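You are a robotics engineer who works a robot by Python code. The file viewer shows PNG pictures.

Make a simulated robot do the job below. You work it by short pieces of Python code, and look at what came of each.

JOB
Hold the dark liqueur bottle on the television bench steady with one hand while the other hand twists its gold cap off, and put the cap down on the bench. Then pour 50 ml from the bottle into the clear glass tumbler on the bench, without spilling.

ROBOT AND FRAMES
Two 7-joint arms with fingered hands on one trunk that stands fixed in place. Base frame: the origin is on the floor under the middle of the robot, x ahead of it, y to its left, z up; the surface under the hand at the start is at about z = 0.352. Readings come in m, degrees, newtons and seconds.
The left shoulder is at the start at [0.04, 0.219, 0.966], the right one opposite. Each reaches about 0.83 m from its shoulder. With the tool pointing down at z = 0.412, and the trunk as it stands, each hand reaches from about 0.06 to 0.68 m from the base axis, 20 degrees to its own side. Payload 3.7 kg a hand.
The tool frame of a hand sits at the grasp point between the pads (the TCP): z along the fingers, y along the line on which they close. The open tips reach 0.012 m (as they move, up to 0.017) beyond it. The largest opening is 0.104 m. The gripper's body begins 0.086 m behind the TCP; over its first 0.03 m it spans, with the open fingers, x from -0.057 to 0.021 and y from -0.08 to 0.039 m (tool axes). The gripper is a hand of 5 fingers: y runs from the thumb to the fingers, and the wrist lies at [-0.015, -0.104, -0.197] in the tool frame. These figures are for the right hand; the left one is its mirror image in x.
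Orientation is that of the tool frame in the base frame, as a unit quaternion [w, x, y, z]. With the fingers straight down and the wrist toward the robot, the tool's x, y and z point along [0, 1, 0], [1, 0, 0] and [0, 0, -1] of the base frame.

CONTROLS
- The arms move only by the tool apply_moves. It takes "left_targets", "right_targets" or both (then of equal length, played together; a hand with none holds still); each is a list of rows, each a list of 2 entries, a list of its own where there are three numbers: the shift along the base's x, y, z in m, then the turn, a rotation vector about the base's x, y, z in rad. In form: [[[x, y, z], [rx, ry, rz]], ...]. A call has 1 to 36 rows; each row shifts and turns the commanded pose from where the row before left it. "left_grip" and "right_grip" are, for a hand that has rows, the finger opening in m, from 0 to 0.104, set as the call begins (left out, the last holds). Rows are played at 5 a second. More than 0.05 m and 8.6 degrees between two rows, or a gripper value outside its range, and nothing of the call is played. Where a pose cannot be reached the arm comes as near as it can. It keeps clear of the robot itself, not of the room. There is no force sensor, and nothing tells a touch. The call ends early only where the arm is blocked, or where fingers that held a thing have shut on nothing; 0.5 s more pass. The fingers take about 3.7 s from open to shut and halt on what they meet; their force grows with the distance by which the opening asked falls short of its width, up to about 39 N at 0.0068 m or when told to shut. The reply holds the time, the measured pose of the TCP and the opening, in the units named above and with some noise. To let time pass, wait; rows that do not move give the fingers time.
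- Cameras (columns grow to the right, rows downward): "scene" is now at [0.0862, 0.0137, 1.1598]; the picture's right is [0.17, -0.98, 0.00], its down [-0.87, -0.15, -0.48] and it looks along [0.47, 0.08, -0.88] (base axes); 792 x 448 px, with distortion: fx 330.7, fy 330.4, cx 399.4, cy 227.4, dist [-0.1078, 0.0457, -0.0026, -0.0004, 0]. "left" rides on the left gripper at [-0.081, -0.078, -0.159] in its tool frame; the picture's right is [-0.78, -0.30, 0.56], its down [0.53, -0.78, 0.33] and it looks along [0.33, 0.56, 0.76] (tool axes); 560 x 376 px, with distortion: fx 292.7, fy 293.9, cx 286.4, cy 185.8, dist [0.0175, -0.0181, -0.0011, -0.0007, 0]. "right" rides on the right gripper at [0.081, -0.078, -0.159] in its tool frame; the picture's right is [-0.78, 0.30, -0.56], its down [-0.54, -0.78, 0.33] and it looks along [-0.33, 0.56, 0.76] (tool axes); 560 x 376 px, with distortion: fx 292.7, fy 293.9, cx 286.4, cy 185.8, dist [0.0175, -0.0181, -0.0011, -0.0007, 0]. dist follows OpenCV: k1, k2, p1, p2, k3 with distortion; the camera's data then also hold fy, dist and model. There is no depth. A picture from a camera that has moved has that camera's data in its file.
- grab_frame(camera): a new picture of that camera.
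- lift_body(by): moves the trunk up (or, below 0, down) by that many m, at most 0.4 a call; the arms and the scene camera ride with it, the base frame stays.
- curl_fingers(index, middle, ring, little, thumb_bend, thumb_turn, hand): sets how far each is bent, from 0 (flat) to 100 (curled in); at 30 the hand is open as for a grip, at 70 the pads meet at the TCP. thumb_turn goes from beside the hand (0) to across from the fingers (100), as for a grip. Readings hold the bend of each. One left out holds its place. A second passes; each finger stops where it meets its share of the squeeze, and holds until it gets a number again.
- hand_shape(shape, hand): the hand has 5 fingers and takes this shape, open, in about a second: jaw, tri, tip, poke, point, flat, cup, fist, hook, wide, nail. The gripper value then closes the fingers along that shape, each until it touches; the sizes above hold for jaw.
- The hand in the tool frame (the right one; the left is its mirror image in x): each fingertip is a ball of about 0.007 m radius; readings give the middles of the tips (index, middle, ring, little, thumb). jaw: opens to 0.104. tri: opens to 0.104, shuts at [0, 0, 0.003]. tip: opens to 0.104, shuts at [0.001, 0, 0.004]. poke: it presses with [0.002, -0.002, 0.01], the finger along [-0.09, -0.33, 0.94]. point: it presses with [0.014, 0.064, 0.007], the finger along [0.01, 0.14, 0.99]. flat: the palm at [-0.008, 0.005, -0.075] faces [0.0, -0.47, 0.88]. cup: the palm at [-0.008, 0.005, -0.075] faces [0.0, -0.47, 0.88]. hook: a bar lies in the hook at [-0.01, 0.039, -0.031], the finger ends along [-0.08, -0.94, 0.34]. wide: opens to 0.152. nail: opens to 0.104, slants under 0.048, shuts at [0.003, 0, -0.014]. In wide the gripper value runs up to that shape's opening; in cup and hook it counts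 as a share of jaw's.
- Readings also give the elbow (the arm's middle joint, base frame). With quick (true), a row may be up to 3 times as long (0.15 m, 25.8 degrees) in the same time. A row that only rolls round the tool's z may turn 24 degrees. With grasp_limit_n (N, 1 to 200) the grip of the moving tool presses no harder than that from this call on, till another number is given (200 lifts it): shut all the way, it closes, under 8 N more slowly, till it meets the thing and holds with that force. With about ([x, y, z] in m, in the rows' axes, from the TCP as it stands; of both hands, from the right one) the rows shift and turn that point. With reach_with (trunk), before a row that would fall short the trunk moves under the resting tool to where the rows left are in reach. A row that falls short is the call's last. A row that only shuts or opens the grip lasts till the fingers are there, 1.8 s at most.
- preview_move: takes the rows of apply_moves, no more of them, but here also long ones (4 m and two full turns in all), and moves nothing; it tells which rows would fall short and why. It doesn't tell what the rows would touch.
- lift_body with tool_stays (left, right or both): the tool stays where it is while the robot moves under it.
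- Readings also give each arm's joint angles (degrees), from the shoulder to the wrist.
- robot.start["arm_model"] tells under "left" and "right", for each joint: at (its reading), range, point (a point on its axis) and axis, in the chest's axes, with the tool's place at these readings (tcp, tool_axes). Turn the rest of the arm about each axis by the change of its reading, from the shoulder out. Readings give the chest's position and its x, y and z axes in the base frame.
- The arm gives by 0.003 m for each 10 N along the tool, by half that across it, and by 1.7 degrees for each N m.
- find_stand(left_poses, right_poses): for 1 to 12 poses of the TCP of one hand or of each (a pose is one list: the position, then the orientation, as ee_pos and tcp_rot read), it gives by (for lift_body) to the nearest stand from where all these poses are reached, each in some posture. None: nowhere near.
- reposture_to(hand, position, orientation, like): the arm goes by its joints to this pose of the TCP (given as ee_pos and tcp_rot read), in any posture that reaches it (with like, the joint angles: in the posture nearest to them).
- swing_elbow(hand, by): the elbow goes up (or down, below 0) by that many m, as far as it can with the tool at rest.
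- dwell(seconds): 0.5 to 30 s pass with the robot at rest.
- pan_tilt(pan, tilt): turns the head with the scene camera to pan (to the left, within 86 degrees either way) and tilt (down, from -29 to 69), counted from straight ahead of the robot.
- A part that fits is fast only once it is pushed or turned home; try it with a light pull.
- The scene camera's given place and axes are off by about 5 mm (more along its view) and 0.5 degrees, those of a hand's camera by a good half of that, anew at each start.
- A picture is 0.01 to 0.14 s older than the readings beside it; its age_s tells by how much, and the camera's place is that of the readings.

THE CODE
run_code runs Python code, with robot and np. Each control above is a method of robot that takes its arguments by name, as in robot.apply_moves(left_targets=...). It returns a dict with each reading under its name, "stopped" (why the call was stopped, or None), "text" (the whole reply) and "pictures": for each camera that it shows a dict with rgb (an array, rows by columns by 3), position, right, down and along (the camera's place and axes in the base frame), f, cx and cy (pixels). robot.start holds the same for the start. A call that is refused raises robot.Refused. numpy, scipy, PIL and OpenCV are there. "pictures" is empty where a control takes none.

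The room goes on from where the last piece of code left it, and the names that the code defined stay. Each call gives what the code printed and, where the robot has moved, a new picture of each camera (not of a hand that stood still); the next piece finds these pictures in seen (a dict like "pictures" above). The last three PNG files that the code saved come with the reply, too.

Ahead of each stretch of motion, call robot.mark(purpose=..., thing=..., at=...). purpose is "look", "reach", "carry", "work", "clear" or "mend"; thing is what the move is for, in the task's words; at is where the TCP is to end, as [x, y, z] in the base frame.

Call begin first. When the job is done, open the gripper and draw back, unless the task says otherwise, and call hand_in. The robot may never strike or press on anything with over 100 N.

Request:
begin()

```text
The code runs in /workdir/runs/start0.
t: 0.0
left_ee_pos: [0.4167, 0.4136, 0.7308]
left_tcp_rot: [0.001, 0.707, 0.707, -0.001]
left_finger_gap: 0.1037
left_shape: jaw
left_bend: [30.0, 30.0, 30.0, 30.0, 30.0, 97.0]
left_fingertips: [[-0.0062, 0.0578, 0.0032], [0.0108, 0.059, 0.004], [0.0279, 0.0601, 0.0], [0.0421, 0.0568, -0.019], [0.0, -0.0591, 0.0013]]
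left_joint angles: [-3.7, 60.4, 16.8, 119.1, 56.6, -78.6, 17.6]
left_elbow: [0.0506, 0.5, 0.812]
right_ee_pos: [0.4255, 0.0371, 0.7872]
right_tcp_rot: [-0.001, 0.708, 0.706, -0.001]
right_finger_gap: 0.1037
right_shape: jaw
right_bend: [30.0, 30.0, 30.0, 30.0, 30.0, 97.0]
right_fingertips: [[0.0069, 0.0574, 0.0025], [-0.0115, 0.0599, 0.0041], [-0.0282, 0.059, -0.0004], [-0.0426, 0.0572, -0.0198], [-0.0013, -0.059, 0.0017]]
right_joint angles: [97.6, 12.7, -94.5, 113.4, -120.6, 91.6, -78.5]
right_elbow: [0.3528, -0.2697, 1.0082]
trunk travel left (down, up): [-0.203, 0.268]
chest position: [0.0012, 0.001, 0.9688]
chest axes: [[1.0, 0.0, -0.0007], [0.0, 1.0, -0.0019], [0.0007, 0.0019, 1.0]]
head pan, tilt: [10.0, 61.6]
at 0 s; pictures: scene, right, left
```

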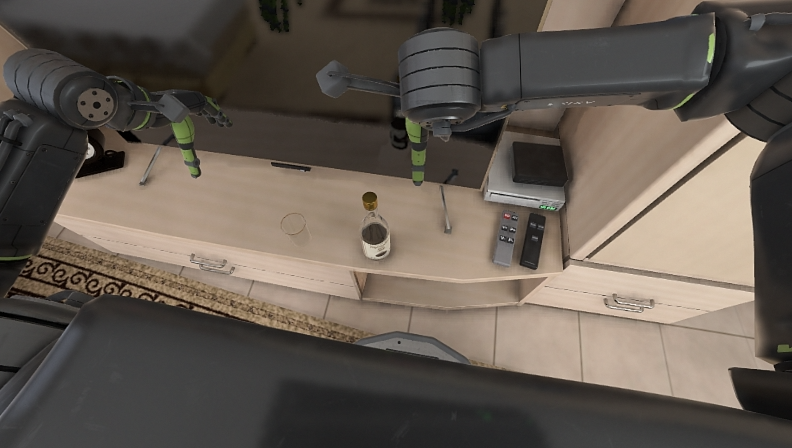

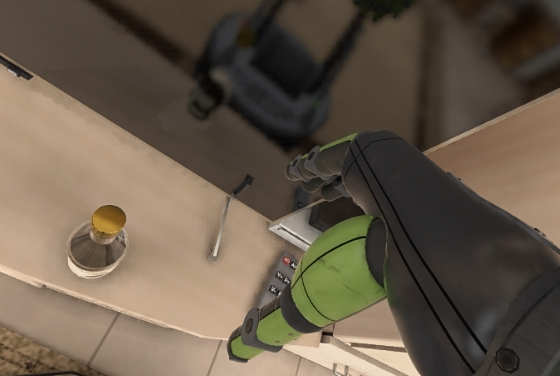

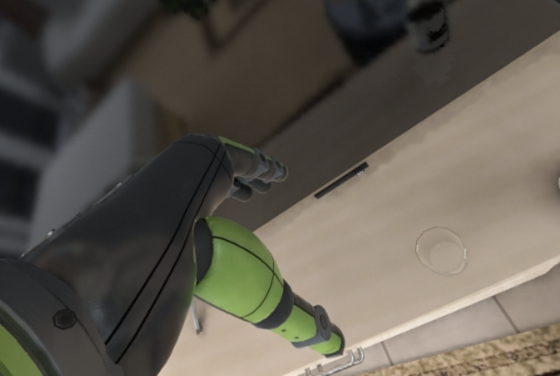

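```python
import cv2, json
from PIL import Image
from scipy.spatial.transform import Rotation as R
S=robot.start
print(S.keys())
for k,v in S['pictures'].items():
    print(k,{a:b for a,b in v.items() if a!='rgb'})
print(S['arm_model'])
def crop(p,box,s,name):
    im=Image.fromarray(p['rgb']).crop(box); im=im.resize((im.width*s,im.height*s),Image.BICUBIC); im.save(name)
P0=S['pictures']
crop(P0['scene'],(260,160,420,280),7,'a.png')
crop(P0['right'],(40,180,160,300),8,'b.png')
crop(P0['left'],(390,200,500,300),8,'c.png')
```

```text
dict_keys(['stopped', 'text', 't', 'left_ee_pos', 'left_tcp_rot', 'left_finger_gap', 'left_shape', 'left_bend', 'left_fingertips', 'left_joint angles', 'left_elbow', 'right_ee_pos', 'right_tcp_rot', 'right_finger_gap', 'right_shape', 'right_bend', 'right_fingertips', 'right_joint angles', 'right_elbow', 'trunk travel left (down, up)', 'chest position', 'chest axes', 'head pan, tilt', 'pictures', 'arm_model'])
scene {'position': array([0.0862, 0.0137, 1.1598]), 'right': array([ 0.1728, -0.985 ,  0.0018]), 'down': array([-0.8665, -0.1529, -0.4752]), 'along': array([ 0.4683,  0.0806, -0.8799]), 'f': 330.7, 'cx': 399.4, 'cy': 227.4, 'fy': 330.4, 'dist': array([-0.1078,  0.0457, -0.0026, -0.0004,  0.    ]), 'model': 'radial', 'age_s': 0.025}
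right {'position': array([0.3465, 0.1191, 0.9442]), 'right': array([ 0.2955, -0.7757,  0.5576]), 'down': array([-0.7782, -0.534 , -0.3305]), 'along': array([ 0.5542, -0.3363, -0.7614]), 'f': 292.7, 'cx': 286.4, 'cy': 185.8, 'fy': 293.9, 'dist': array([ 0.0175, -0.0181, -0.0011, -0.0007,  0.    ]), 'model': 'radial', 'age_s': 0.045}
left {'position': array([0.3379, 0.331 , 0.891 ]), 'right': array([-0.2968, -0.7776, -0.5543]), 'down': array([-0.7772,  0.534 , -0.333 ]), 'along': array([ 0.5549,  0.3319, -0.7628]), 'f': 292.7, 'cx': 286.4, 'cy': 185.8, 'fy': 293.9, 'dist': array([ 0.0175, -0.0181, -0.0011, -0.0007,  0.    ]), 'model': 'radial', 'age_s': 0.042}
{'left': {'at': [-3.69, 60.36, 16.77, 119.06, 56.64, -78.63, 17.64], 'range': [[-66.0, 170.0], [-23.0, 147.0], [-147.0, 147.0], [2.0, 144.0], [-164.0, 164.0], [-115.0, 115.0], [-172.0, 172.0]], 'point': [[0.0394, 0.1488, -0.0038], [0.0394, 0.2173, -0.0037], [0.0364, 0.3001, -0.0505], [0.0488, 0.4961, -0.1559], [0.1387, 0.4848, -0.1248], [0.3108, 0.4254, -0.0442], [0.3439, 0.4255, -0.0881]], 'axis': [[0.0, -1.0, -0.0019], [0.998, 0.0001, -0.0637], [0.0315, -0.8701, 0.4919], [0.2349, -0.4719, -0.8498], [-0.8645, 0.2982, -0.4046], [-0.242, -0.9525, -0.185], [-0.6023, -0.002, 0.7983]], 'slides': [False, False, False, False, False, False, False], 'tcp': [0.4154, 0.4109, -0.2414], 'tool_axes': [[0.0, 1.0, 0.0026], [1.0, 0.0, 0.0006], [0.0006, 0.0026, -1.0]]}, 'right': {'at': [97.59, 12.72, -94.54, 113.43, -120.62, 91.59, -78.47], 'range': [[-66.0, 170.0], [-23.0, 147.0], [-147.0, 147.0], [2.0, 144.0], [-164.0, 164.0], [-115.0, 115.0], [-172.0, 172.0]], 'point': [[0.0394, -0.1525, -0.0044], [0.0394, -0.221, -0.0045], [0.1314, -0.242, 0.0078], [0.3506, -0.2715, 0.0355], [0.3537, -0.1759, 0.0286], [0.3189, 0.0192, 0.0097], [0.352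, 0.0193, -0.0343]], 'axis': [[0.0, -1.0, -0.0019], [0.1327, 0.0019, -0.9912], [0.9668, -0.2205, 0.129], [-0.115, 0.0753, 0.9905], [-0.1751, 0.98, -0.0949], [-0.7829, -0.197, -0.5901], [0.6016, 0.0019, -0.7988]], 'slides': [False, False, False, False, False, False, False], 'tcp': [0.4233, 0.0347, -0.1875], 'tool_axes': [[0.0012, 1.0, 0.0033], [1.0, -0.0012, -0.0002], [-0.0002, 0.0033, -1.0]]}}
at 0 s; pictures: a.png, b.png, c.png
```

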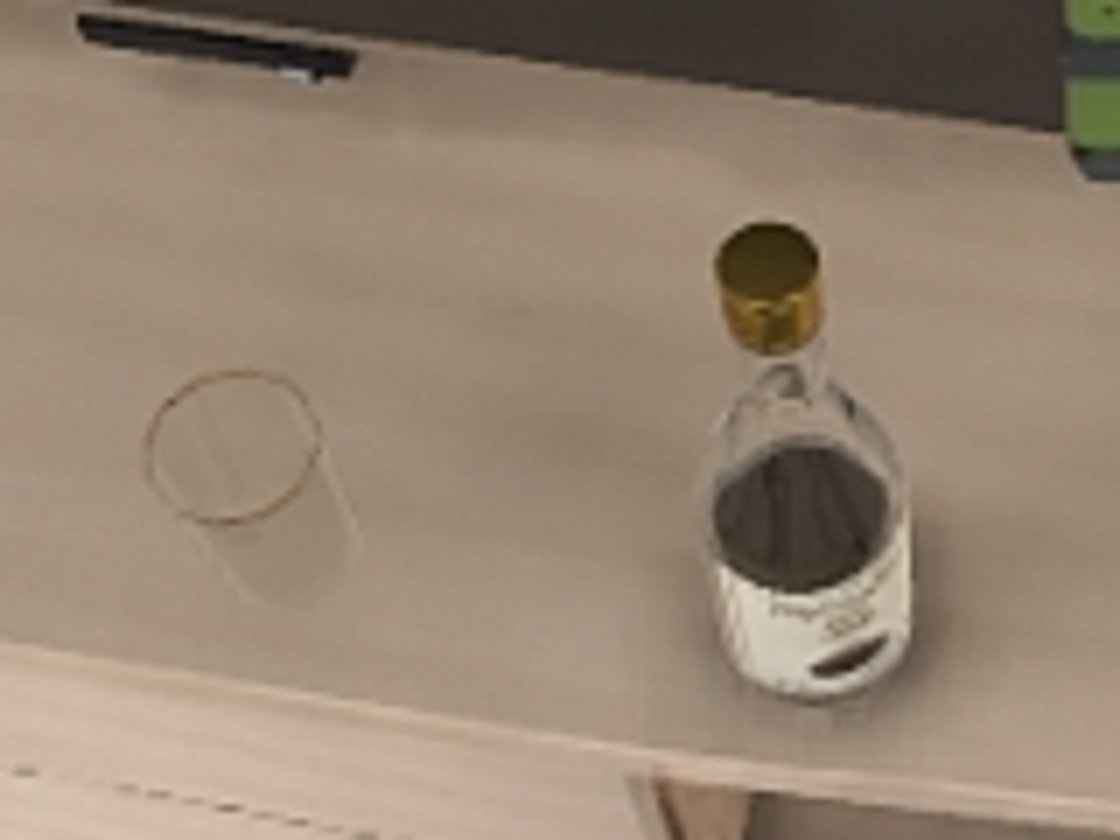

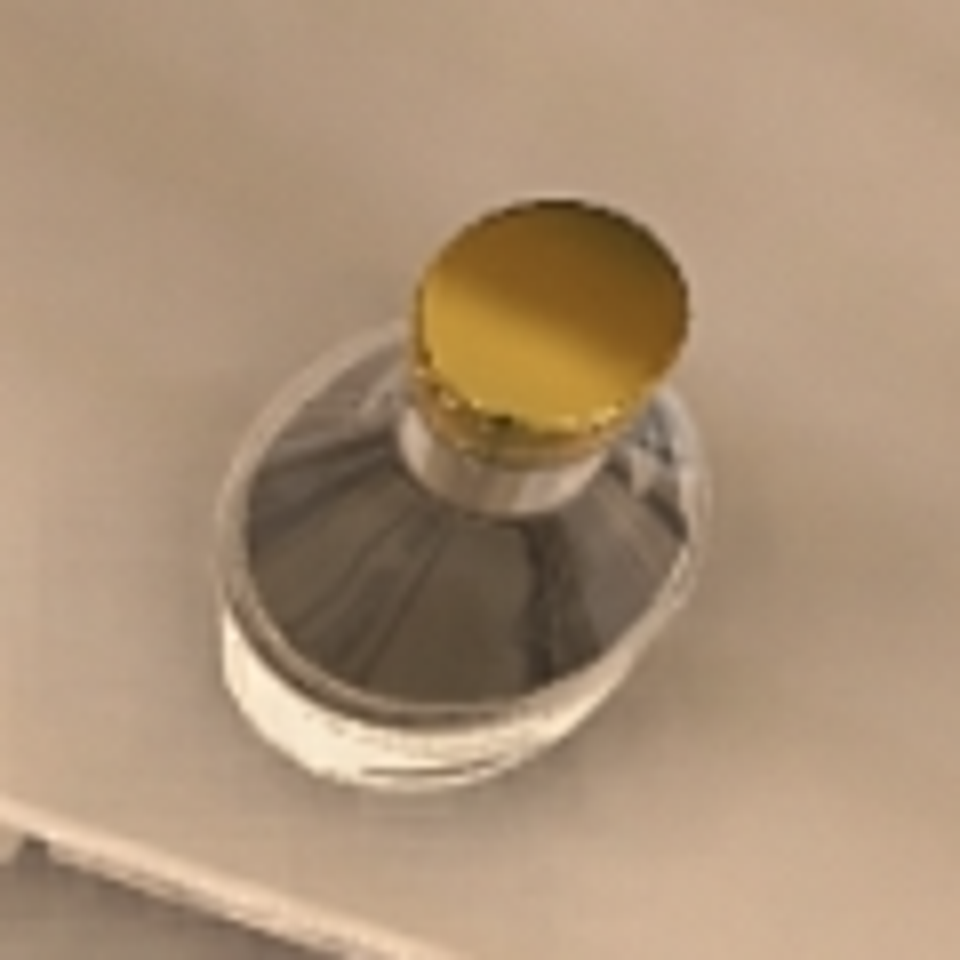

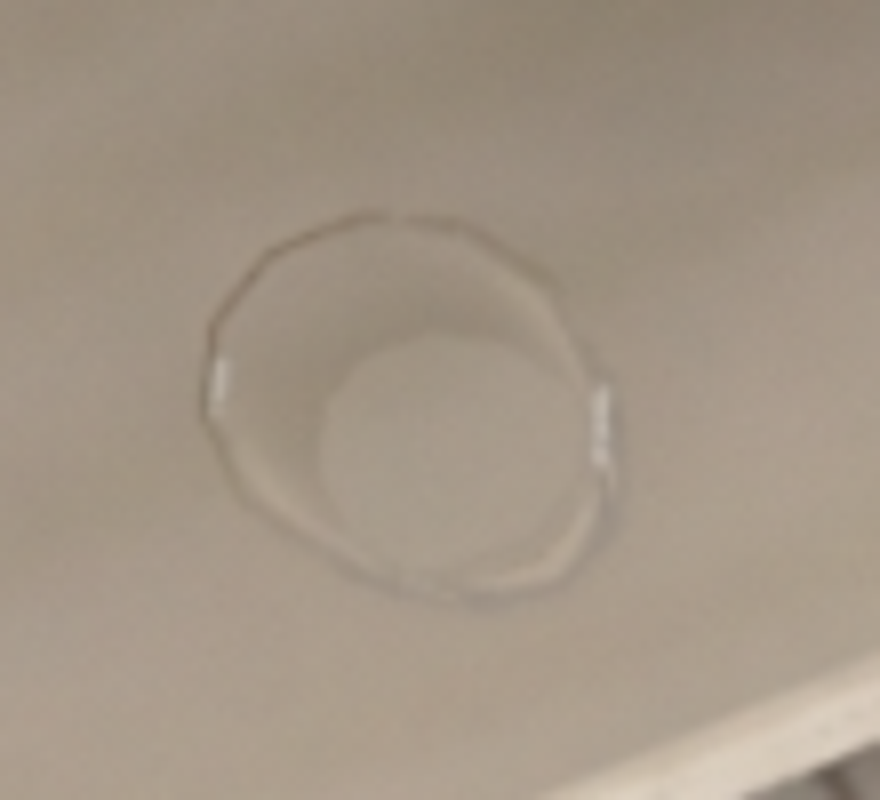

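```python
def KD(p): return np.array([[p['f'],0,p['cx']],[0,p.get('fy',p['f']),p['cy']],[0,0,1.]]), np.array(p['dist'],float)
def CR(p):
    M=np.array([p['right'],p['down'],p['along']],float).T
    u,_,vt=np.linalg.svd(M); return u@vt
def ray(p,u,v):
    K,D=KD(p)
    x=cv2.undistortPointsIter(np.array([[[u,v]]],float),K,D,None,None,(3,100,1e-9))[0,0]
    d=CR(p)@np.array([x[0],x[1],1]); return np.array(p['position'],float),d/np.linalg.norm(d)
def proj(p,X):
    K,D=KD(p); X=np.atleast_2d(X)
    Xc=(X-np.array(p['position']))@CR(p)
    return cv2.projectPoints(Xc.reshape(-1,1,3),np.zeros(3),np.zeros(3),K,D)[0].reshape(-1,2)
def onz(p,u,v,z):
    o,d=ray(p,u,v); return o+d*(z-o[2])/d[2]
def tri(*rs):
    A=np.zeros((3,3));b=np.zeros(3)
    for o,d in rs:
        M=np.eye(3)-np.outer(d,d);A+=M;b+=M@o
    X=np.linalg.solve(A,b)
    return X,[np.linalg.norm(np.cross(X-o,d)) for o,d in rs]
np.set_printoptions(precision=4,suppress=True,linewidth=160)
sc,ri,le=P0['scene'],P0['right'],P0['left']
fa=lambda x,y:(260+x/7-.5,160+y/7-.5)
fb=lambda x,y:(40+x/8-.5,180+y/8-.5)
fc=lambda x,y:(390+x/8-.5,200+y/8-.5)
print('captop',tri(ray(sc,*fa(767,263)),ray(ri,*fb(553,313))))
print('glass rim',tri(ray(sc,*fa(233,447)),ray(le,*fc(405,403))))
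print('bottle base front',onz(sc,*fa(820,700),.352))
print('glass base',onz(sc,*fa(298,555),.352),onz(le,*fc(465,470),.352))
for uv in [(60,215),(260,253),(350,268),(420,276),(470,281),(520,278),(562,271)]: print('edge',uv,onz(sc,*uv,.352))
for uv in [(0,270),(42,280),(205,338)]: print('edgeR',uv,onz(ri,*uv,.352))
print('foot',tri(ray(sc,447.5,232),ray(ri,213,261)))
print('foot top',tri(ray(sc,443,186),ray(ri,230,196)))
print('tvcorner',tri(ray(sc,481,189),ray(ri,270,222)))
print('logo',tri(ray(sc,311,168),ray(le,368,164),ray(ri,32,75)))
print('logo',tri(ray(sc,271,163),ray(le,315,195)))
Image.fromarray(sc['rgb']).resize((1584,896),Image.BICUBIC).save('a.png')
Image.fromarray(ri['rgb']).resize((1120,752),Image.BICUBIC).save('b.png')
```

```text
captop (array([0.4315, 0.1373, 0.6148]), [np.float64(0.003248174264245687), np.float64(0.003248174264245668)])
glass rim (array([0.4316, 0.3462, 0.4408]), [np.float64(0.0020287204707939584), np.float64(0.0020287204707939003)])
bottle base front [0.4106 0.1302 0.352 ]
glass base [0.4344 0.3449 0.352 ] [0.4319 0.3479 0.352 ]
edge (60, 215) [0.3769 1.1014 0.352 ]
edge (260, 253) [0.3722 0.4461 0.352 ]
edge (350, 268) [0.3747 0.1939 0.352 ]
edge (420, 276) [0.3848 0.0106 0.352 ]
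edge (470, 281) [ 0.393  -0.1185  0.352 ]
edge (520, 278) [ 0.4226 -0.248   0.352 ]
edge (562, 271) [ 0.4607 -0.3614  0.352 ]
edgeR (0, 270) [0.3639 0.2327 0.352 ]
edgeR (42, 280) [0.3727 0.1805 0.352 ]
edgeR (205, 338) [ 0.3848 -0.0974  0.352 ]
foot (array([ 0.5094, -0.0425,  0.3781]), [np.float64(0.0017920917202690278), np.float64(0.0017920917202691377)])
foot top (array([ 0.6449, -0.0126,  0.3915]), [np.float64(0.0035827275772913583), np.float64(0.0035827275772915422)])
tvcorner (array([ 0.6344, -0.1148,  0.4129]), [np.float64(0.006764219055354248), np.float64(0.0067642190553542725)])
logo (array([0.6272, 0.3704, 0.4112]), [np.float64(0.00597622932275161), np.float64(0.0041697331622750486), np.float64(0.0031512919066336953)])
logo (array([0.6277, 0.4882, 0.4138]), [np.float64(0.0004961578194876147), np.float64(0.00049615781948737)])
at 0 s; pictures: a.png, b.png
```

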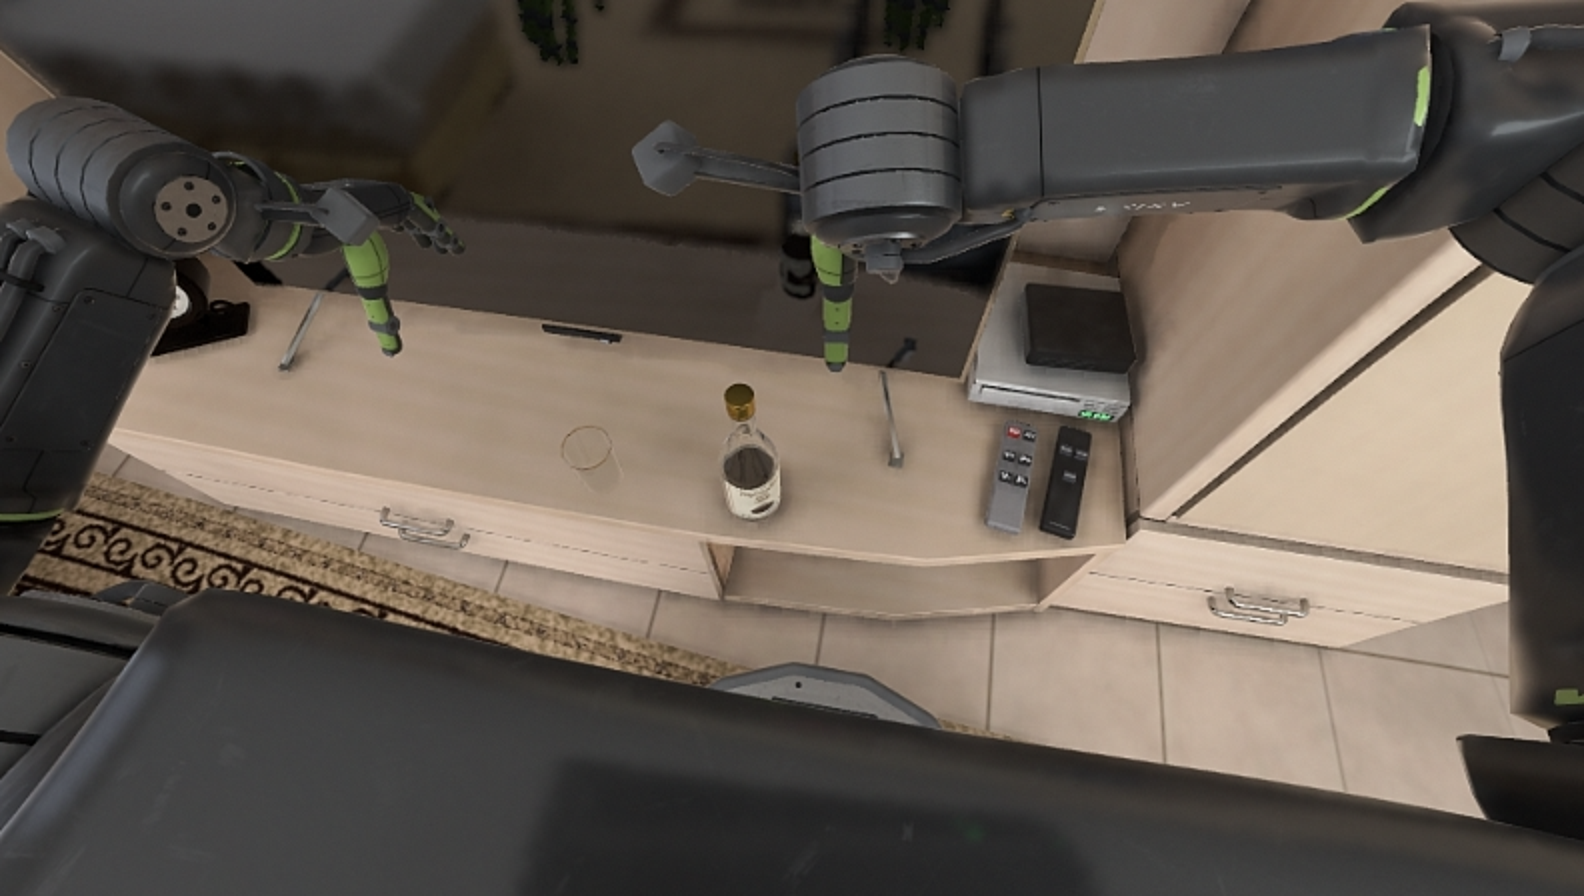

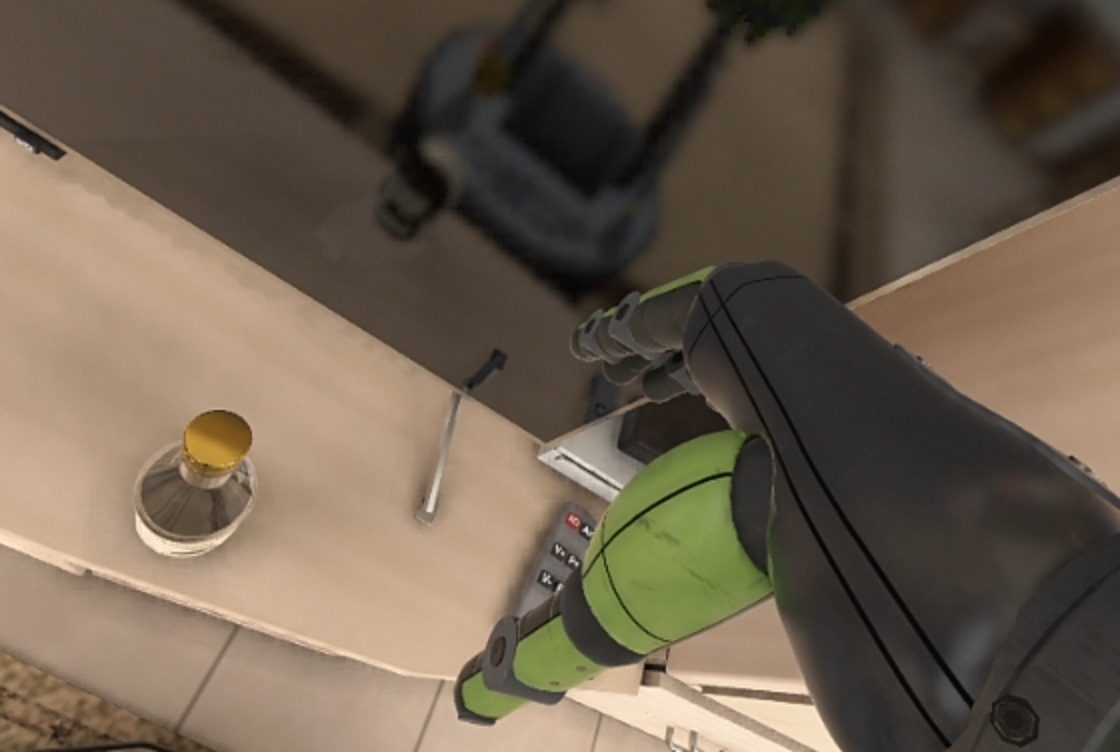

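```python
def grab(cam,n=1):
    acc=[];pos=[];ax=[]
    for i in range(n):
        r=robot.grab_frame(camera=cam); p=r['pictures'][cam]
        acc.append(p['rgb'].astype(float)); pos.append(p['position']); ax.append([p['right'],p['down'],p['along']])
    q=dict(p); q['rgbf']=np.mean(acc,0); q['rgb']=np.clip(q['rgbf']+.5,0,255).astype(np.uint8); q['position']=np.mean(pos,0)
    q['right'],q['down'],q['along']=np.mean(ax,0); q['t']=r.get('t')
    return q
r=robot.grab_frame(camera='scene'); print(r['text'])
A0={c:grab(c,8) for c in ['scene','right','left']}
for c in A0: print(c,A0[c]['t'],A0[c]['position'],A0[c]['along'])
def circ(c,r,n=60,Rm=np.eye(3)):
    a=np.linspace(0,2*np.pi,n); return np.array(c)+r*np.c_[np.cos(a),np.sin(a),0*a]@Rm.T
def view(p,box,s,curves=(),name=None,gain=1,col=(255,0,0)):
    im=p.get('rgbf',p['rgb'].astype(float))[box[1]:box[3],box[0]:box[2]]
    im=cv2.resize(im,None,fx=s,fy=s,interpolation=cv2.INTER_CUBIC)
    if gain!=1: m=im.mean((0,1)); im=(im-m)*gain+128
    im=np.ascontiguousarray(np.clip(im,0,255).astype(np.uint8))
    for cv in curves:
        uv=(proj(p,cv)+.5-np.array(box[:2]))*s-.5
        for x in uv:
            if abs(x).max()<1e4: cv2.circle(im,tuple(np.round(x).astype(int)),1,col,-1)
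    if name: Image.fromarray(im).save(name)
    return im
view(A0['scene'],(345,185,405,268),12,name='a.png')
view(A0['right'],(55,195,140,288),10,name='b.png')
view(A0['scene'],(270,200,325,258),14,name='c.png',gain=4)
```

```text
taken
scene None [0.0862 0.0137 1.1598] [ 0.4683  0.0806 -0.8799]
right None [0.3465 0.1191 0.9442] [ 0.5542 -0.3363 -0.7614]
left None [0.3379 0.331  0.891 ] [ 0.5549  0.3319 -0.7628]
at 0 s; pictures: a.png, b.png, c.png
```

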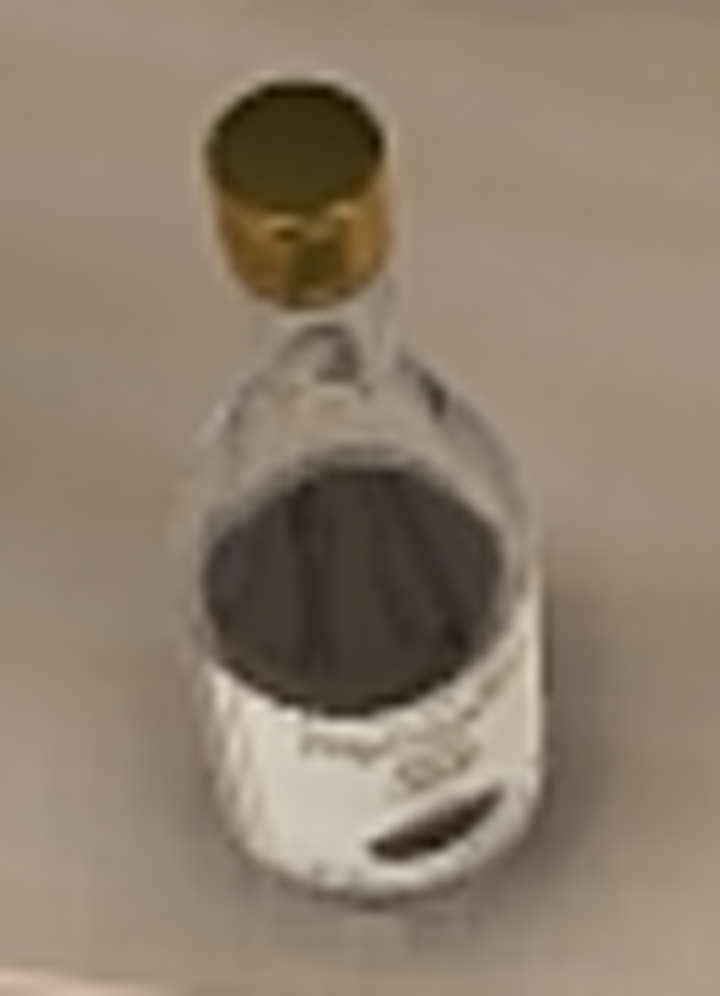

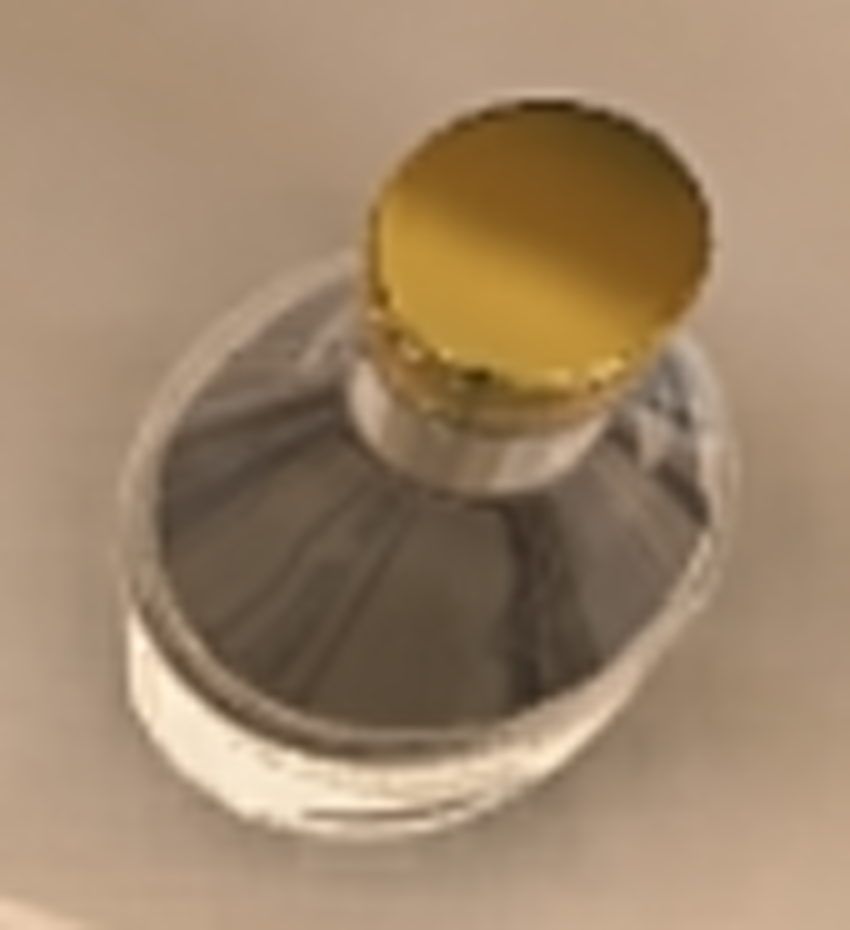

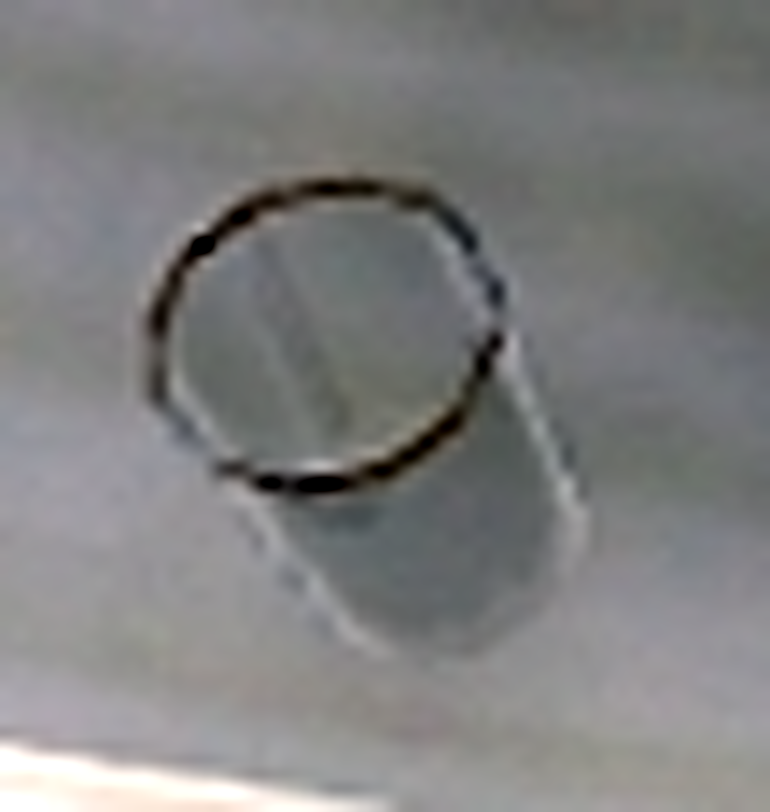

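```python
from scipy.optimize import least_squares
def px(box,s,pts): return np.array(pts,float)/s+np.array(box[:2])-.5
def pert(p,d):
    q=dict(p); M=CR(p)@R.from_rotvec(d[:3]).as_matrix(); q['right'],q['down'],q['along']=M.T; q['position']=np.array(p['position'])+CR(p)@d[3:6]; return q
def cres(p,uv,c,r,n=np.array([0,0,1.])):
    out=[]
    for u,v in uv:
        o,d=ray(p,u,v); t=((np.array(c)-o)@n)/(d@n); X=o+d*t
        out.append((np.linalg.norm(X-c)-r)/t*p['f'])
    return out
B1=(345,185);B2=(55,195);B3=(270,200);B4=(390,200)
obs=[('scene','cap',px(B1,12,[(207,155),(230,103),(297,78),(360,100),(386,150),(360,195),(297,213),(235,198)])),
('scene','capb',px(B1,12,[(228,270),(260,298),(310,308),(360,290),(386,255)])),
('scene','liq',px(B1,12,[(203,585),(235,515),(300,470),(365,460),(440,480),(490,530),(503,580)])),
('scene','labt',px(B1,12,[(215,657),(270,700),(340,717),(420,702),(490,652),(527,595)])),
('scene','base',px(B1,12,[(245,850),(300,890),(370,905),(450,890),(510,845)])),
('right','cap',px(B2,10,[(368,250),(400,170),(470,115),(550,98),(640,120),(700,180),(714,245),(690,315),(640,370),(550,395),(450,375),(390,320)])),
('right','liq',px(B2,10,[(160,520),(175,435),(230,355),(300,300)])),
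('right','labt',px(B2,10,[(160,635),(230,708),(310,750),(400,765),(490,745)])),
('right','base',px(B2,10,[(160,755),(240,818),(350,841),(460,820),(540,775)])),
('scene','rim',px(B3,14,[(155,340),(200,245),(270,198),(345,187),(425,198),(470,245),(497,320),(465,405),(400,462),(315,485),(230,470),(163,400)])),
('left','rim',px(B4,8,[(205,410),(213,330),(268,257),(365,217),(460,228),(545,290),(600,400),(245,495),(330,560)])),
('scene','gb',px(B3,14,[(370,650),(440,660),(510,640),(565,580)])),
('left','gb',px(B4,8,[(610,510),(565,580),(490,603)])),
]
def model(x):
    bx,by,zc,rc,zcb,zl,rl,zlab,rb,gx,gy,gz,gr,grb=x[:14]
    return dict(cap=([bx,by,zc],rc),capb=([bx,by,zcb],rc),liq=([bx,by,zl],rl),labt=([bx,by,zlab],rb),base=([bx,by,.356],rb),rim=([gx,gy,gz],gr),gb=([gx,gy,.353],grb))
cams=['scene','right','left']
def f(x):
    m=model(x); out=[]
    C={c:pert(A0[c],x[14+6*i:20+6*i]) for i,c in enumerate(cams)}
    for c,k,uv in obs: out+=list(np.array(cres(C[c],uv,*m[k]))/.4)
    for i,c in enumerate(cams):
        s=1 if i==0 else .55
        out+=list(x[14+6*i:20+6*i]/(s*np.array([.005]*3+[.003,.003,.005])))
    return out
x0=np.r_[.435,.137,.6,.015,.575,.46,.033,.46,.037,.432,.346,.44,.033,.027,np.zeros(18)]
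s=least_squares(f,x0,x_scale=.001); sd=np.sqrt(np.diag(np.linalg.inv(s.jac.T@s.jac)))
for n,a,b in zip('bx,by,zc,rc,zcb,zl,rl,zlab,rb,gx,gy,gz,gr,grb'.split(','),s.x,sd): print(n,round(a,4),round(b,4))
print(s.x[14:].reshape(3,6),s.cost,len(s.fun))
X0=s.x; m=model(X0); C0={c:pert(A0[c],X0[14+6*i:20+6*i]) for i,c in enumerate(cams)}
cv=[circ(*v) for v in m.values()]
view(C0['scene'],(270,185,405,268),8,cv,name='a.png')
view(C0['right'],(55,195,140,288),10,cv,name='b.png')
view(C0['left'],(390,200,500,300),8,cv,name='c.png',gain=3);
```

```text
bx 0.4367 0.0017
by 0.1374 0.0014
zc 0.6022 0.0024
rc 0.015 0.0002
zcb 0.5752 0.0023
zl 0.4358 0.0028
rl 0.0332 0.0005
zlab 0.456 0.0017
rb 0.0359 0.0007
gx 0.431 0.0018
gy 0.3475 0.0016
gz 0.4359 0.0023
gr 0.0309 0.0002
grb 0.027 0.0009
[[ 0.0001  0.0018 -0.002  -0.002   0.004  -0.0034]
 [-0.0022  0.003  -0.0027  0.0005 -0.0014  0.0053]
 [-0.0008  0.0008  0.0002  0.0001  0.0005 -0.0028]] 57.968076982628645 103
at 0 s; pictures: a.png, b.png, c.png
```

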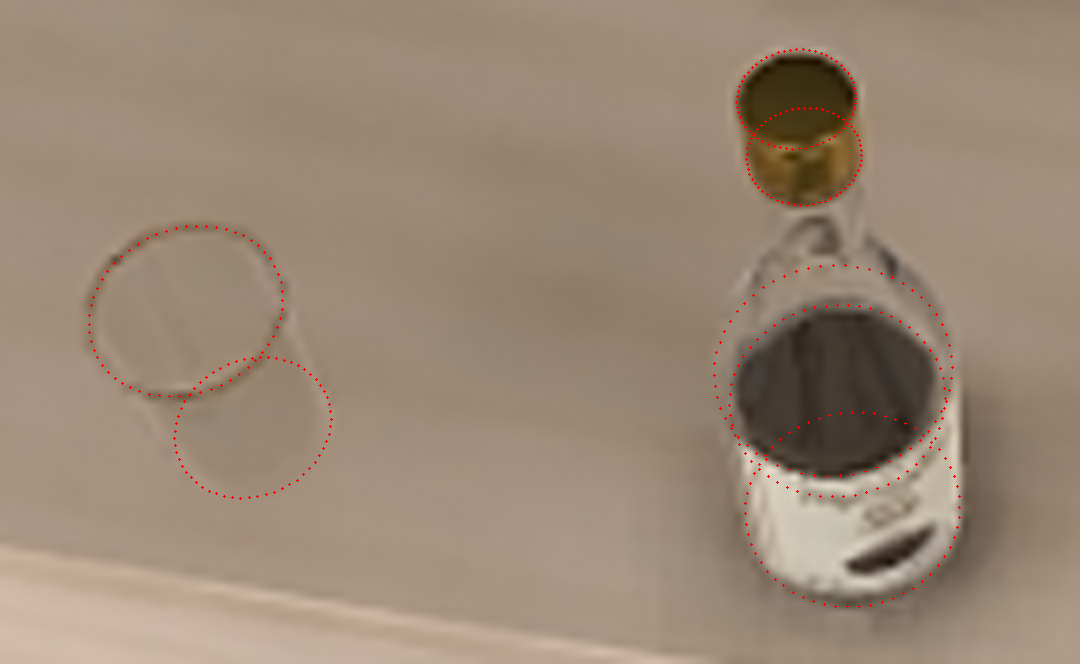

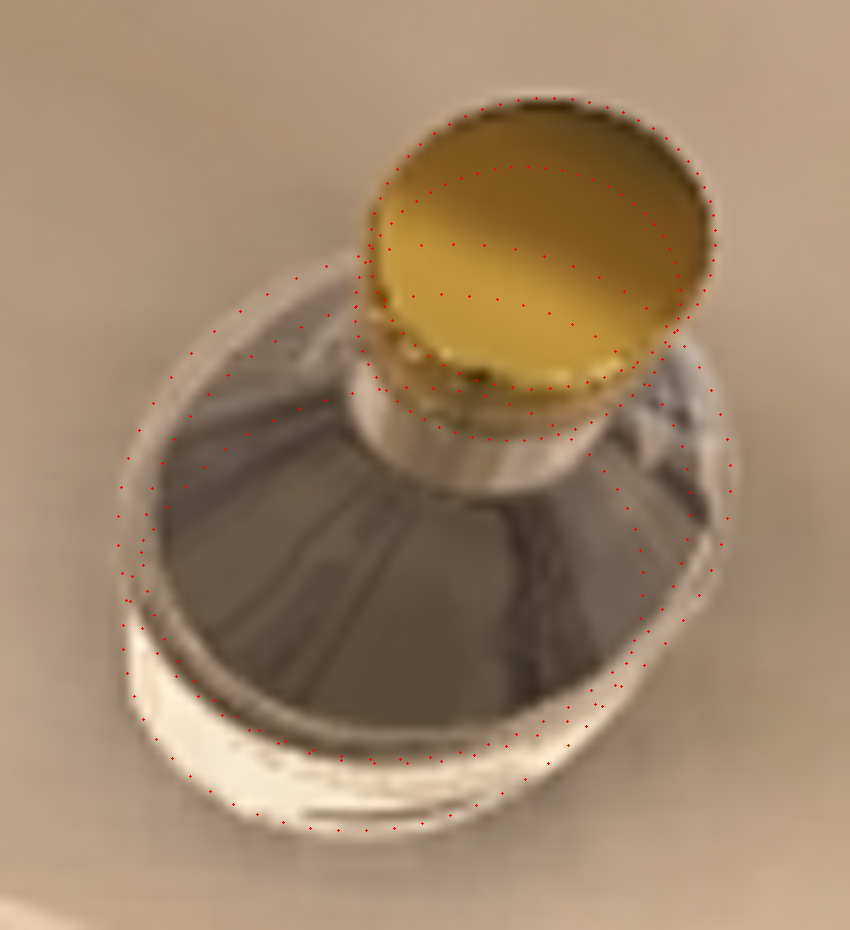

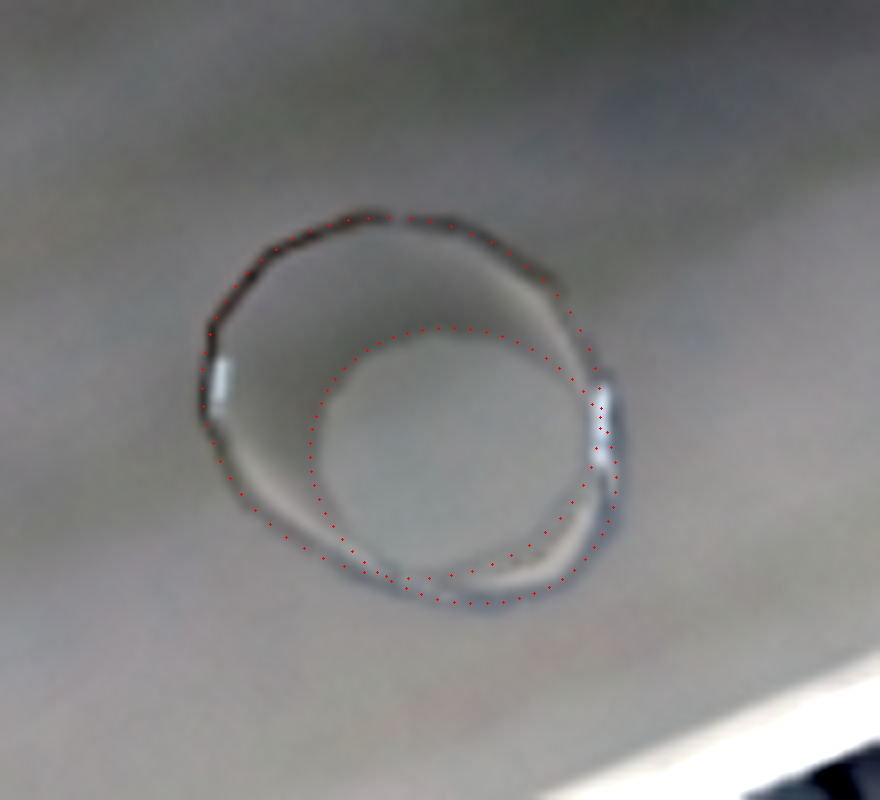

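```python
def Q2R(q): return R.from_quat([q[1],q[2],q[3],q[0]]).as_matrix()
def R2Q(M): q=R.from_matrix(M).as_quat(); return [float(q[3]),float(q[0]),float(q[1]),float(q[2])]
def rect(p,o,eu,ev,ur,vr,res=.0003,grid=.02,name=None,gam=1):
    us=np.arange(ur[0],ur[1],res); vs=np.arange(vr[0],vr[1],res)
    U,V=np.meshgrid(us,vs); X=np.array(o)+U[...,None]*eu+V[...,None]*ev
    K,D=KD(p); Xc=(X-p['position'])@CR(p); a=Xc[...,0]/Xc[...,2]; b=Xc[...,1]/Xc[...,2]; r2=a*a+b*b; k=1+D[0]*r2+D[1]*r2*r2
    u=K[0,0]*(a*k+2*D[2]*a*b+D[3]*(r2+2*a*a))+K[0,2]; v=K[1,1]*(b*k+D[2]*(r2+2*b*b)+2*D[3]*a*b)+K[1,2]
    im=cv2.remap(p['rgb'],u.astype(np.float32),v.astype(np.float32),cv2.INTER_CUBIC)
    im=(255*(im/255.)**gam).astype(np.uint8)
    if grid:
        ov=im.copy()
        for g in np.arange(np.ceil(ur[0]/grid),ur[1]/grid):
            c=int(round((g*grid-ur[0])/res)); cv2.line(ov,(c,0),(c,len(vs)),(0,255,255) if g else (255,0,0),1); cv2.putText(ov,'%d'%round(g*grid*1000),(c+2,12),0,.4,(255,255,0))
        for g in np.arange(np.ceil(vr[0]/grid),vr[1]/grid):
            c=int(round((g*grid-vr[0])/res)); cv2.line(ov,(0,c),(len(us),c),(0,255,255) if g else (255,0,0),1); cv2.putText(ov,'%d'%round(g*grid*1000),(2,c-2),0,.4,(255,255,0))
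        im=(im*.45+ov*.55).astype(np.uint8)
    if name: Image.fromarray(im).save(name)
    return im
Rl=Q2R(S['left_tcp_rot']); pl=np.array(S['left_ee_pos'])
Rr=Q2R(S['right_tcp_rot']); pr=np.array(S['right_ee_pos'])
rect(A0['scene'],pl-.006*Rl[:,0],Rl[:,1],Rl[:,2],(-.18,.1),(-.26,.04),name='a.png',gam=.6)
rect(A0['right'],pr+.006*Rr[:,0],Rr[:,1],Rr[:,2],(-.1,.1),(-.14,.04),name='b.png',gam=.6);
```

```text
at 0 s; pictures: a.png, b.png
```

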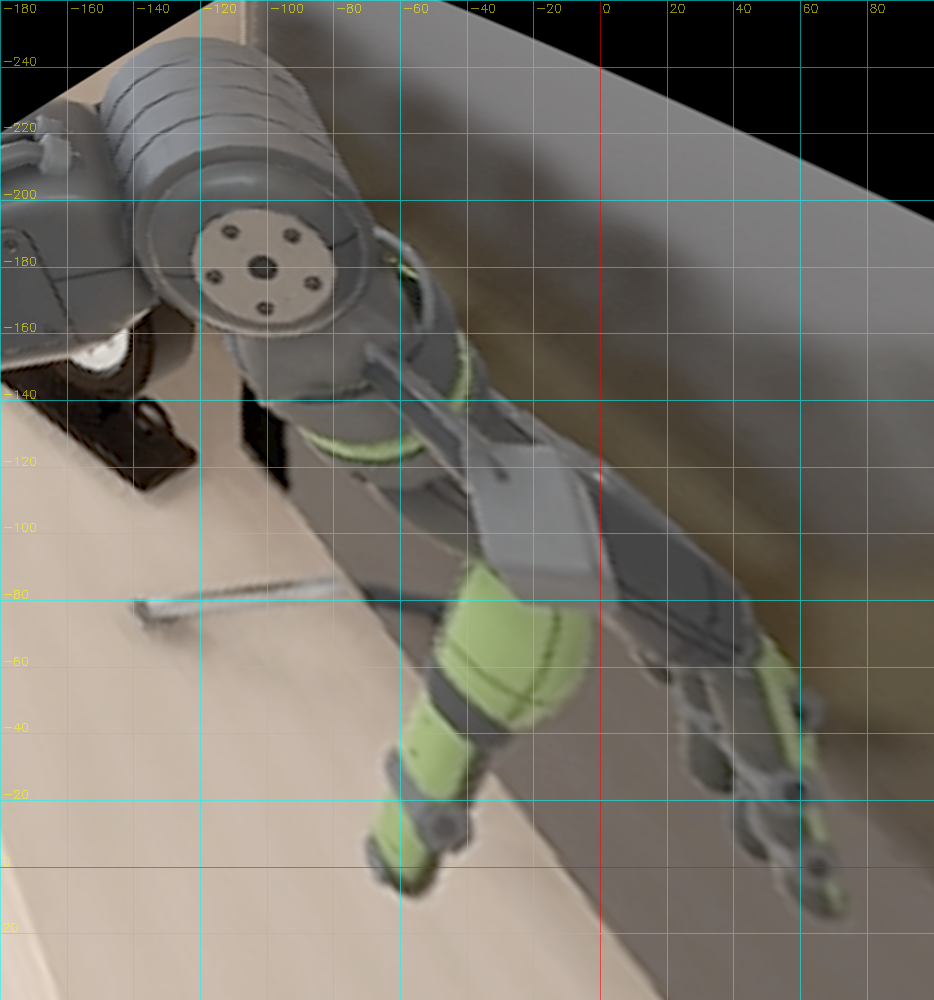

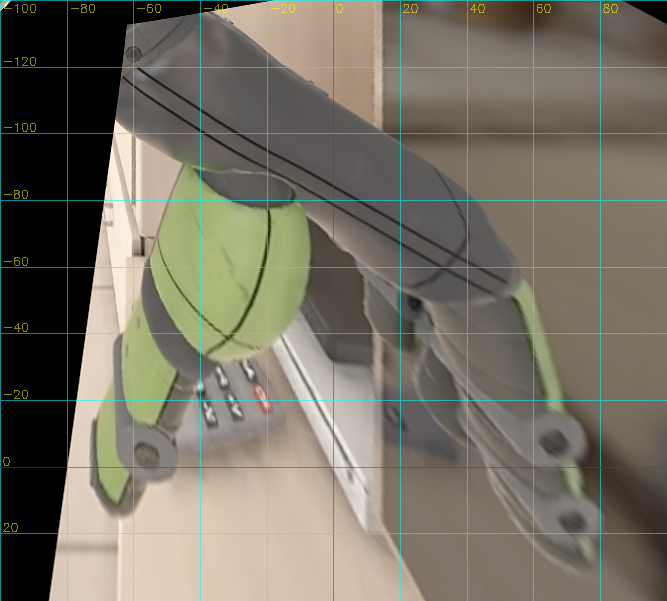

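```python
AM=S['arm_model']; CH0=np.array(S['chest position']); CHR=np.array(S['chest axes']).T
def rod(a,t):
    K=np.array([[0,-a[2],a[1]],[a[2],0,-a[0]],[-a[1],a[0],0]]); return np.eye(3)+np.sin(t)*K+(1-np.cos(t))*K@K
AMn={h:dict(at=np.array(m['at']),pt=np.array(m['point']),ax=np.array(m['axis'])/np.linalg.norm(m['axis'],axis=1)[:,None],tcp=np.array(m['tcp']),T=R.from_matrix(np.array(m['tool_axes']).T).as_matrix(),rg=np.array(m['range'])) for h,m in AM.items()}
def fk(h,q,dz=0):
    m=AMn[h]; M=CHR.copy(); t=CH0+[0,0,dz]; P=[];A=[]
    for i in range(7):
        P.append(M@m['pt'][i]+t); A.append(M@m['ax'][i])
        Ri=rod(m['ax'][i],np.radians(q[i]-m['at'][i])); t=t+M@(m['pt'][i]-Ri@m['pt'][i]); M=M@Ri
    return M@m['tcp']+t,M@m['T'],np.array(P),np.array(A)
def ik(h,p,M,q0,dz=0,it=40,null=.0):
    q=np.array(q0,float); rg=AMn[h]['rg']; mid=rg.mean(1); half=(rg[:,1]-rg[:,0])/2
    for k in range(it):
        x,T,P,A=fk(h,q,dz)
        e=np.r_[p-x,.3*R.from_matrix(M@T.T).as_rotvec()]
        if np.linalg.norm(e)<1e-4 and k>3: break
        J=np.r_[np.cross(A,x-P).T,.3*A.T]
        Jp=J.T@np.linalg.inv(J@J.T+1e-4*np.eye(6)); dq=Jp@e
        if null and k<3:
            g=-((q-mid)/half)**5; dq+=(np.eye(7)-Jp@J)@g*null
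        dq=np.degrees(dq); dq*=min(1,15/ (abs(dq).max()+1e-9))
        q=np.clip(q+dq,rg[:,0]+2,rg[:,1]-2)
    return q,np.linalg.norm(e)
print(fk('left',S['left_joint angles'])[0],fk('right',S['right_joint angles'])[0])
Rz=lambda d:R.from_euler('z',d,degrees=True).as_matrix()
DOWN=np.array([[0,1,0],[1,0,0],[0,0,-1.]]).T
def side(psi,pitch=0):
    z=np.array([np.cos(np.radians(psi)),np.sin(np.radians(psi)),0]); x=np.array([0,0,1.]); M=np.c_[x,np.cross(z,x),z]
    return M@R.from_euler('y',-pitch,degrees=True).as_matrix()
BOT=np.array([.4367,.1374]); GL=np.array([.431,.3475]); ZB=.352
for dz in [0,-.07,-.13,-.19]:
    print('dz',dz)
    for sgn in (-1,1):
        q=S['left_joint angles']
        for a in range(0,200,10):
            q,e=ik('left',np.r_[BOT,.592],Rz(sgn*a)@DOWN,q,dz,null=.3)
            if e>2e-3: print('  fail',sgn*a,q.round()); break
            if a%40==0: print('  ',sgn*a,q.round(),fk('left',q,dz)[2][3].round(2))
```

```text
[0.4166 0.4116 0.7267] [0.4244 0.0355 0.7812]
dz 0
   0 [ 18.  28. -39. 119.   8. -86.  45.] [0.14 0.36 0.7 ]
   -40 [ 27.  43. -44. 113.  44. -63.   9.] [0.16 0.42 0.75]
   -80 [ 40.  44. -53.  98.  81. -64. -43.] [0.2  0.43 0.79]
   -120 [ 52.  35. -61.  80.  96. -84. -85.] [0.26 0.39 0.81]
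   -160 [  65.   25.  -80.   66.  102.  -99. -119.] [0.31 0.33 0.84]
   0 [ 18.  28. -39. 119.   8. -86.  45.] [0.14 0.36 0.7 ]
   40 [  17.   10.  -36.  111.  -19. -108.   67.] [0.15 0.26 0.67]
   80 [  16.  -18.  -16.   95.  -54. -113.   78.] [0.14 0.11 0.68]
  fail 90 [  18.  -21.  -11.   90.  -59. -113.   84.]
dz -0.07
   0 [ 28.  30. -40. 125.  17. -97.  49.] [0.19 0.37 0.65]
   -40 [ 36.  46. -45. 120.  50. -70.  15.] [0.19 0.44 0.72]
   -80 [ 47.  46. -52. 104.  85. -70. -37.] [0.22 0.44 0.75]
   -120 [ 59.  38. -61.  86. 101. -88. -78.] [0.27 0.4  0.77]
   -160 [  73.   28.  -81.   73.  109. -102. -113.] [0.32 0.35 0.81]
   0 [ 28.  30. -40. 125.  17. -97.  49.] [0.19 0.37 0.65]
  fail 30 [  34.   23.  -48.  121.    5. -113.   75.]
dz -0.13
   0 [  38.   31.  -40.  128.   25. -106.   52.] [0.23 0.37 0.63]
   -40 [ 47.  49. -47. 123.  58. -75.  19.] [0.21 0.45 0.69]
   -80 [ 56.  48. -53. 107.  90. -73. -32.] [0.23 0.44 0.72]
   -120 [ 66.  39. -62.  89. 107. -91. -73.] [0.28 0.4  0.74]
   -160 [  80.   29.  -82.   76.  115. -105. -109.] [0.32 0.36 0.79]
   0 [  38.   31.  -40.  128.   25. -106.   52.] [0.23 0.37 0.63]
  fail 20 [  55.   34.  -60.  126.   30. -113.   84.]
dz -0.19
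   0 [  51.   32.  -41.  129.   36. -113.   57.] [0.26 0.38 0.61]
   -40 [ 61.  51. -52. 123.  68. -78.  24.] [0.23 0.46 0.68]
   -80 [ 66.  49. -56. 107.  97. -76. -28.] [0.25 0.45 0.7 ]
   -120 [ 74.  40. -64.  90. 113. -94. -69.] [0.29 0.41 0.71]
   -160 [  87.   30.  -82.   77.  122. -108. -106.] [0.33 0.36 0.76]
   0 [  51.   32.  -41.  129.   36. -113.   57.] [0.26 0.38 0.61]
   40 [  93.   33.  -90.  121.   62. -112.  122.] [0.32 0.37 0.79]
   80 [ 113.   19. -115.  104.   95. -103.  158.] [0.33 0.3  0.89]
   120 [ 127.    1. -144.   87.  136.  -89.  170.] [0.3  0.21 0.95]
  fail 130 [ 127.   -1. -145.   83.  143.  -90.  170.]
at 0 s; pictures: none, as the robot has not moved
```

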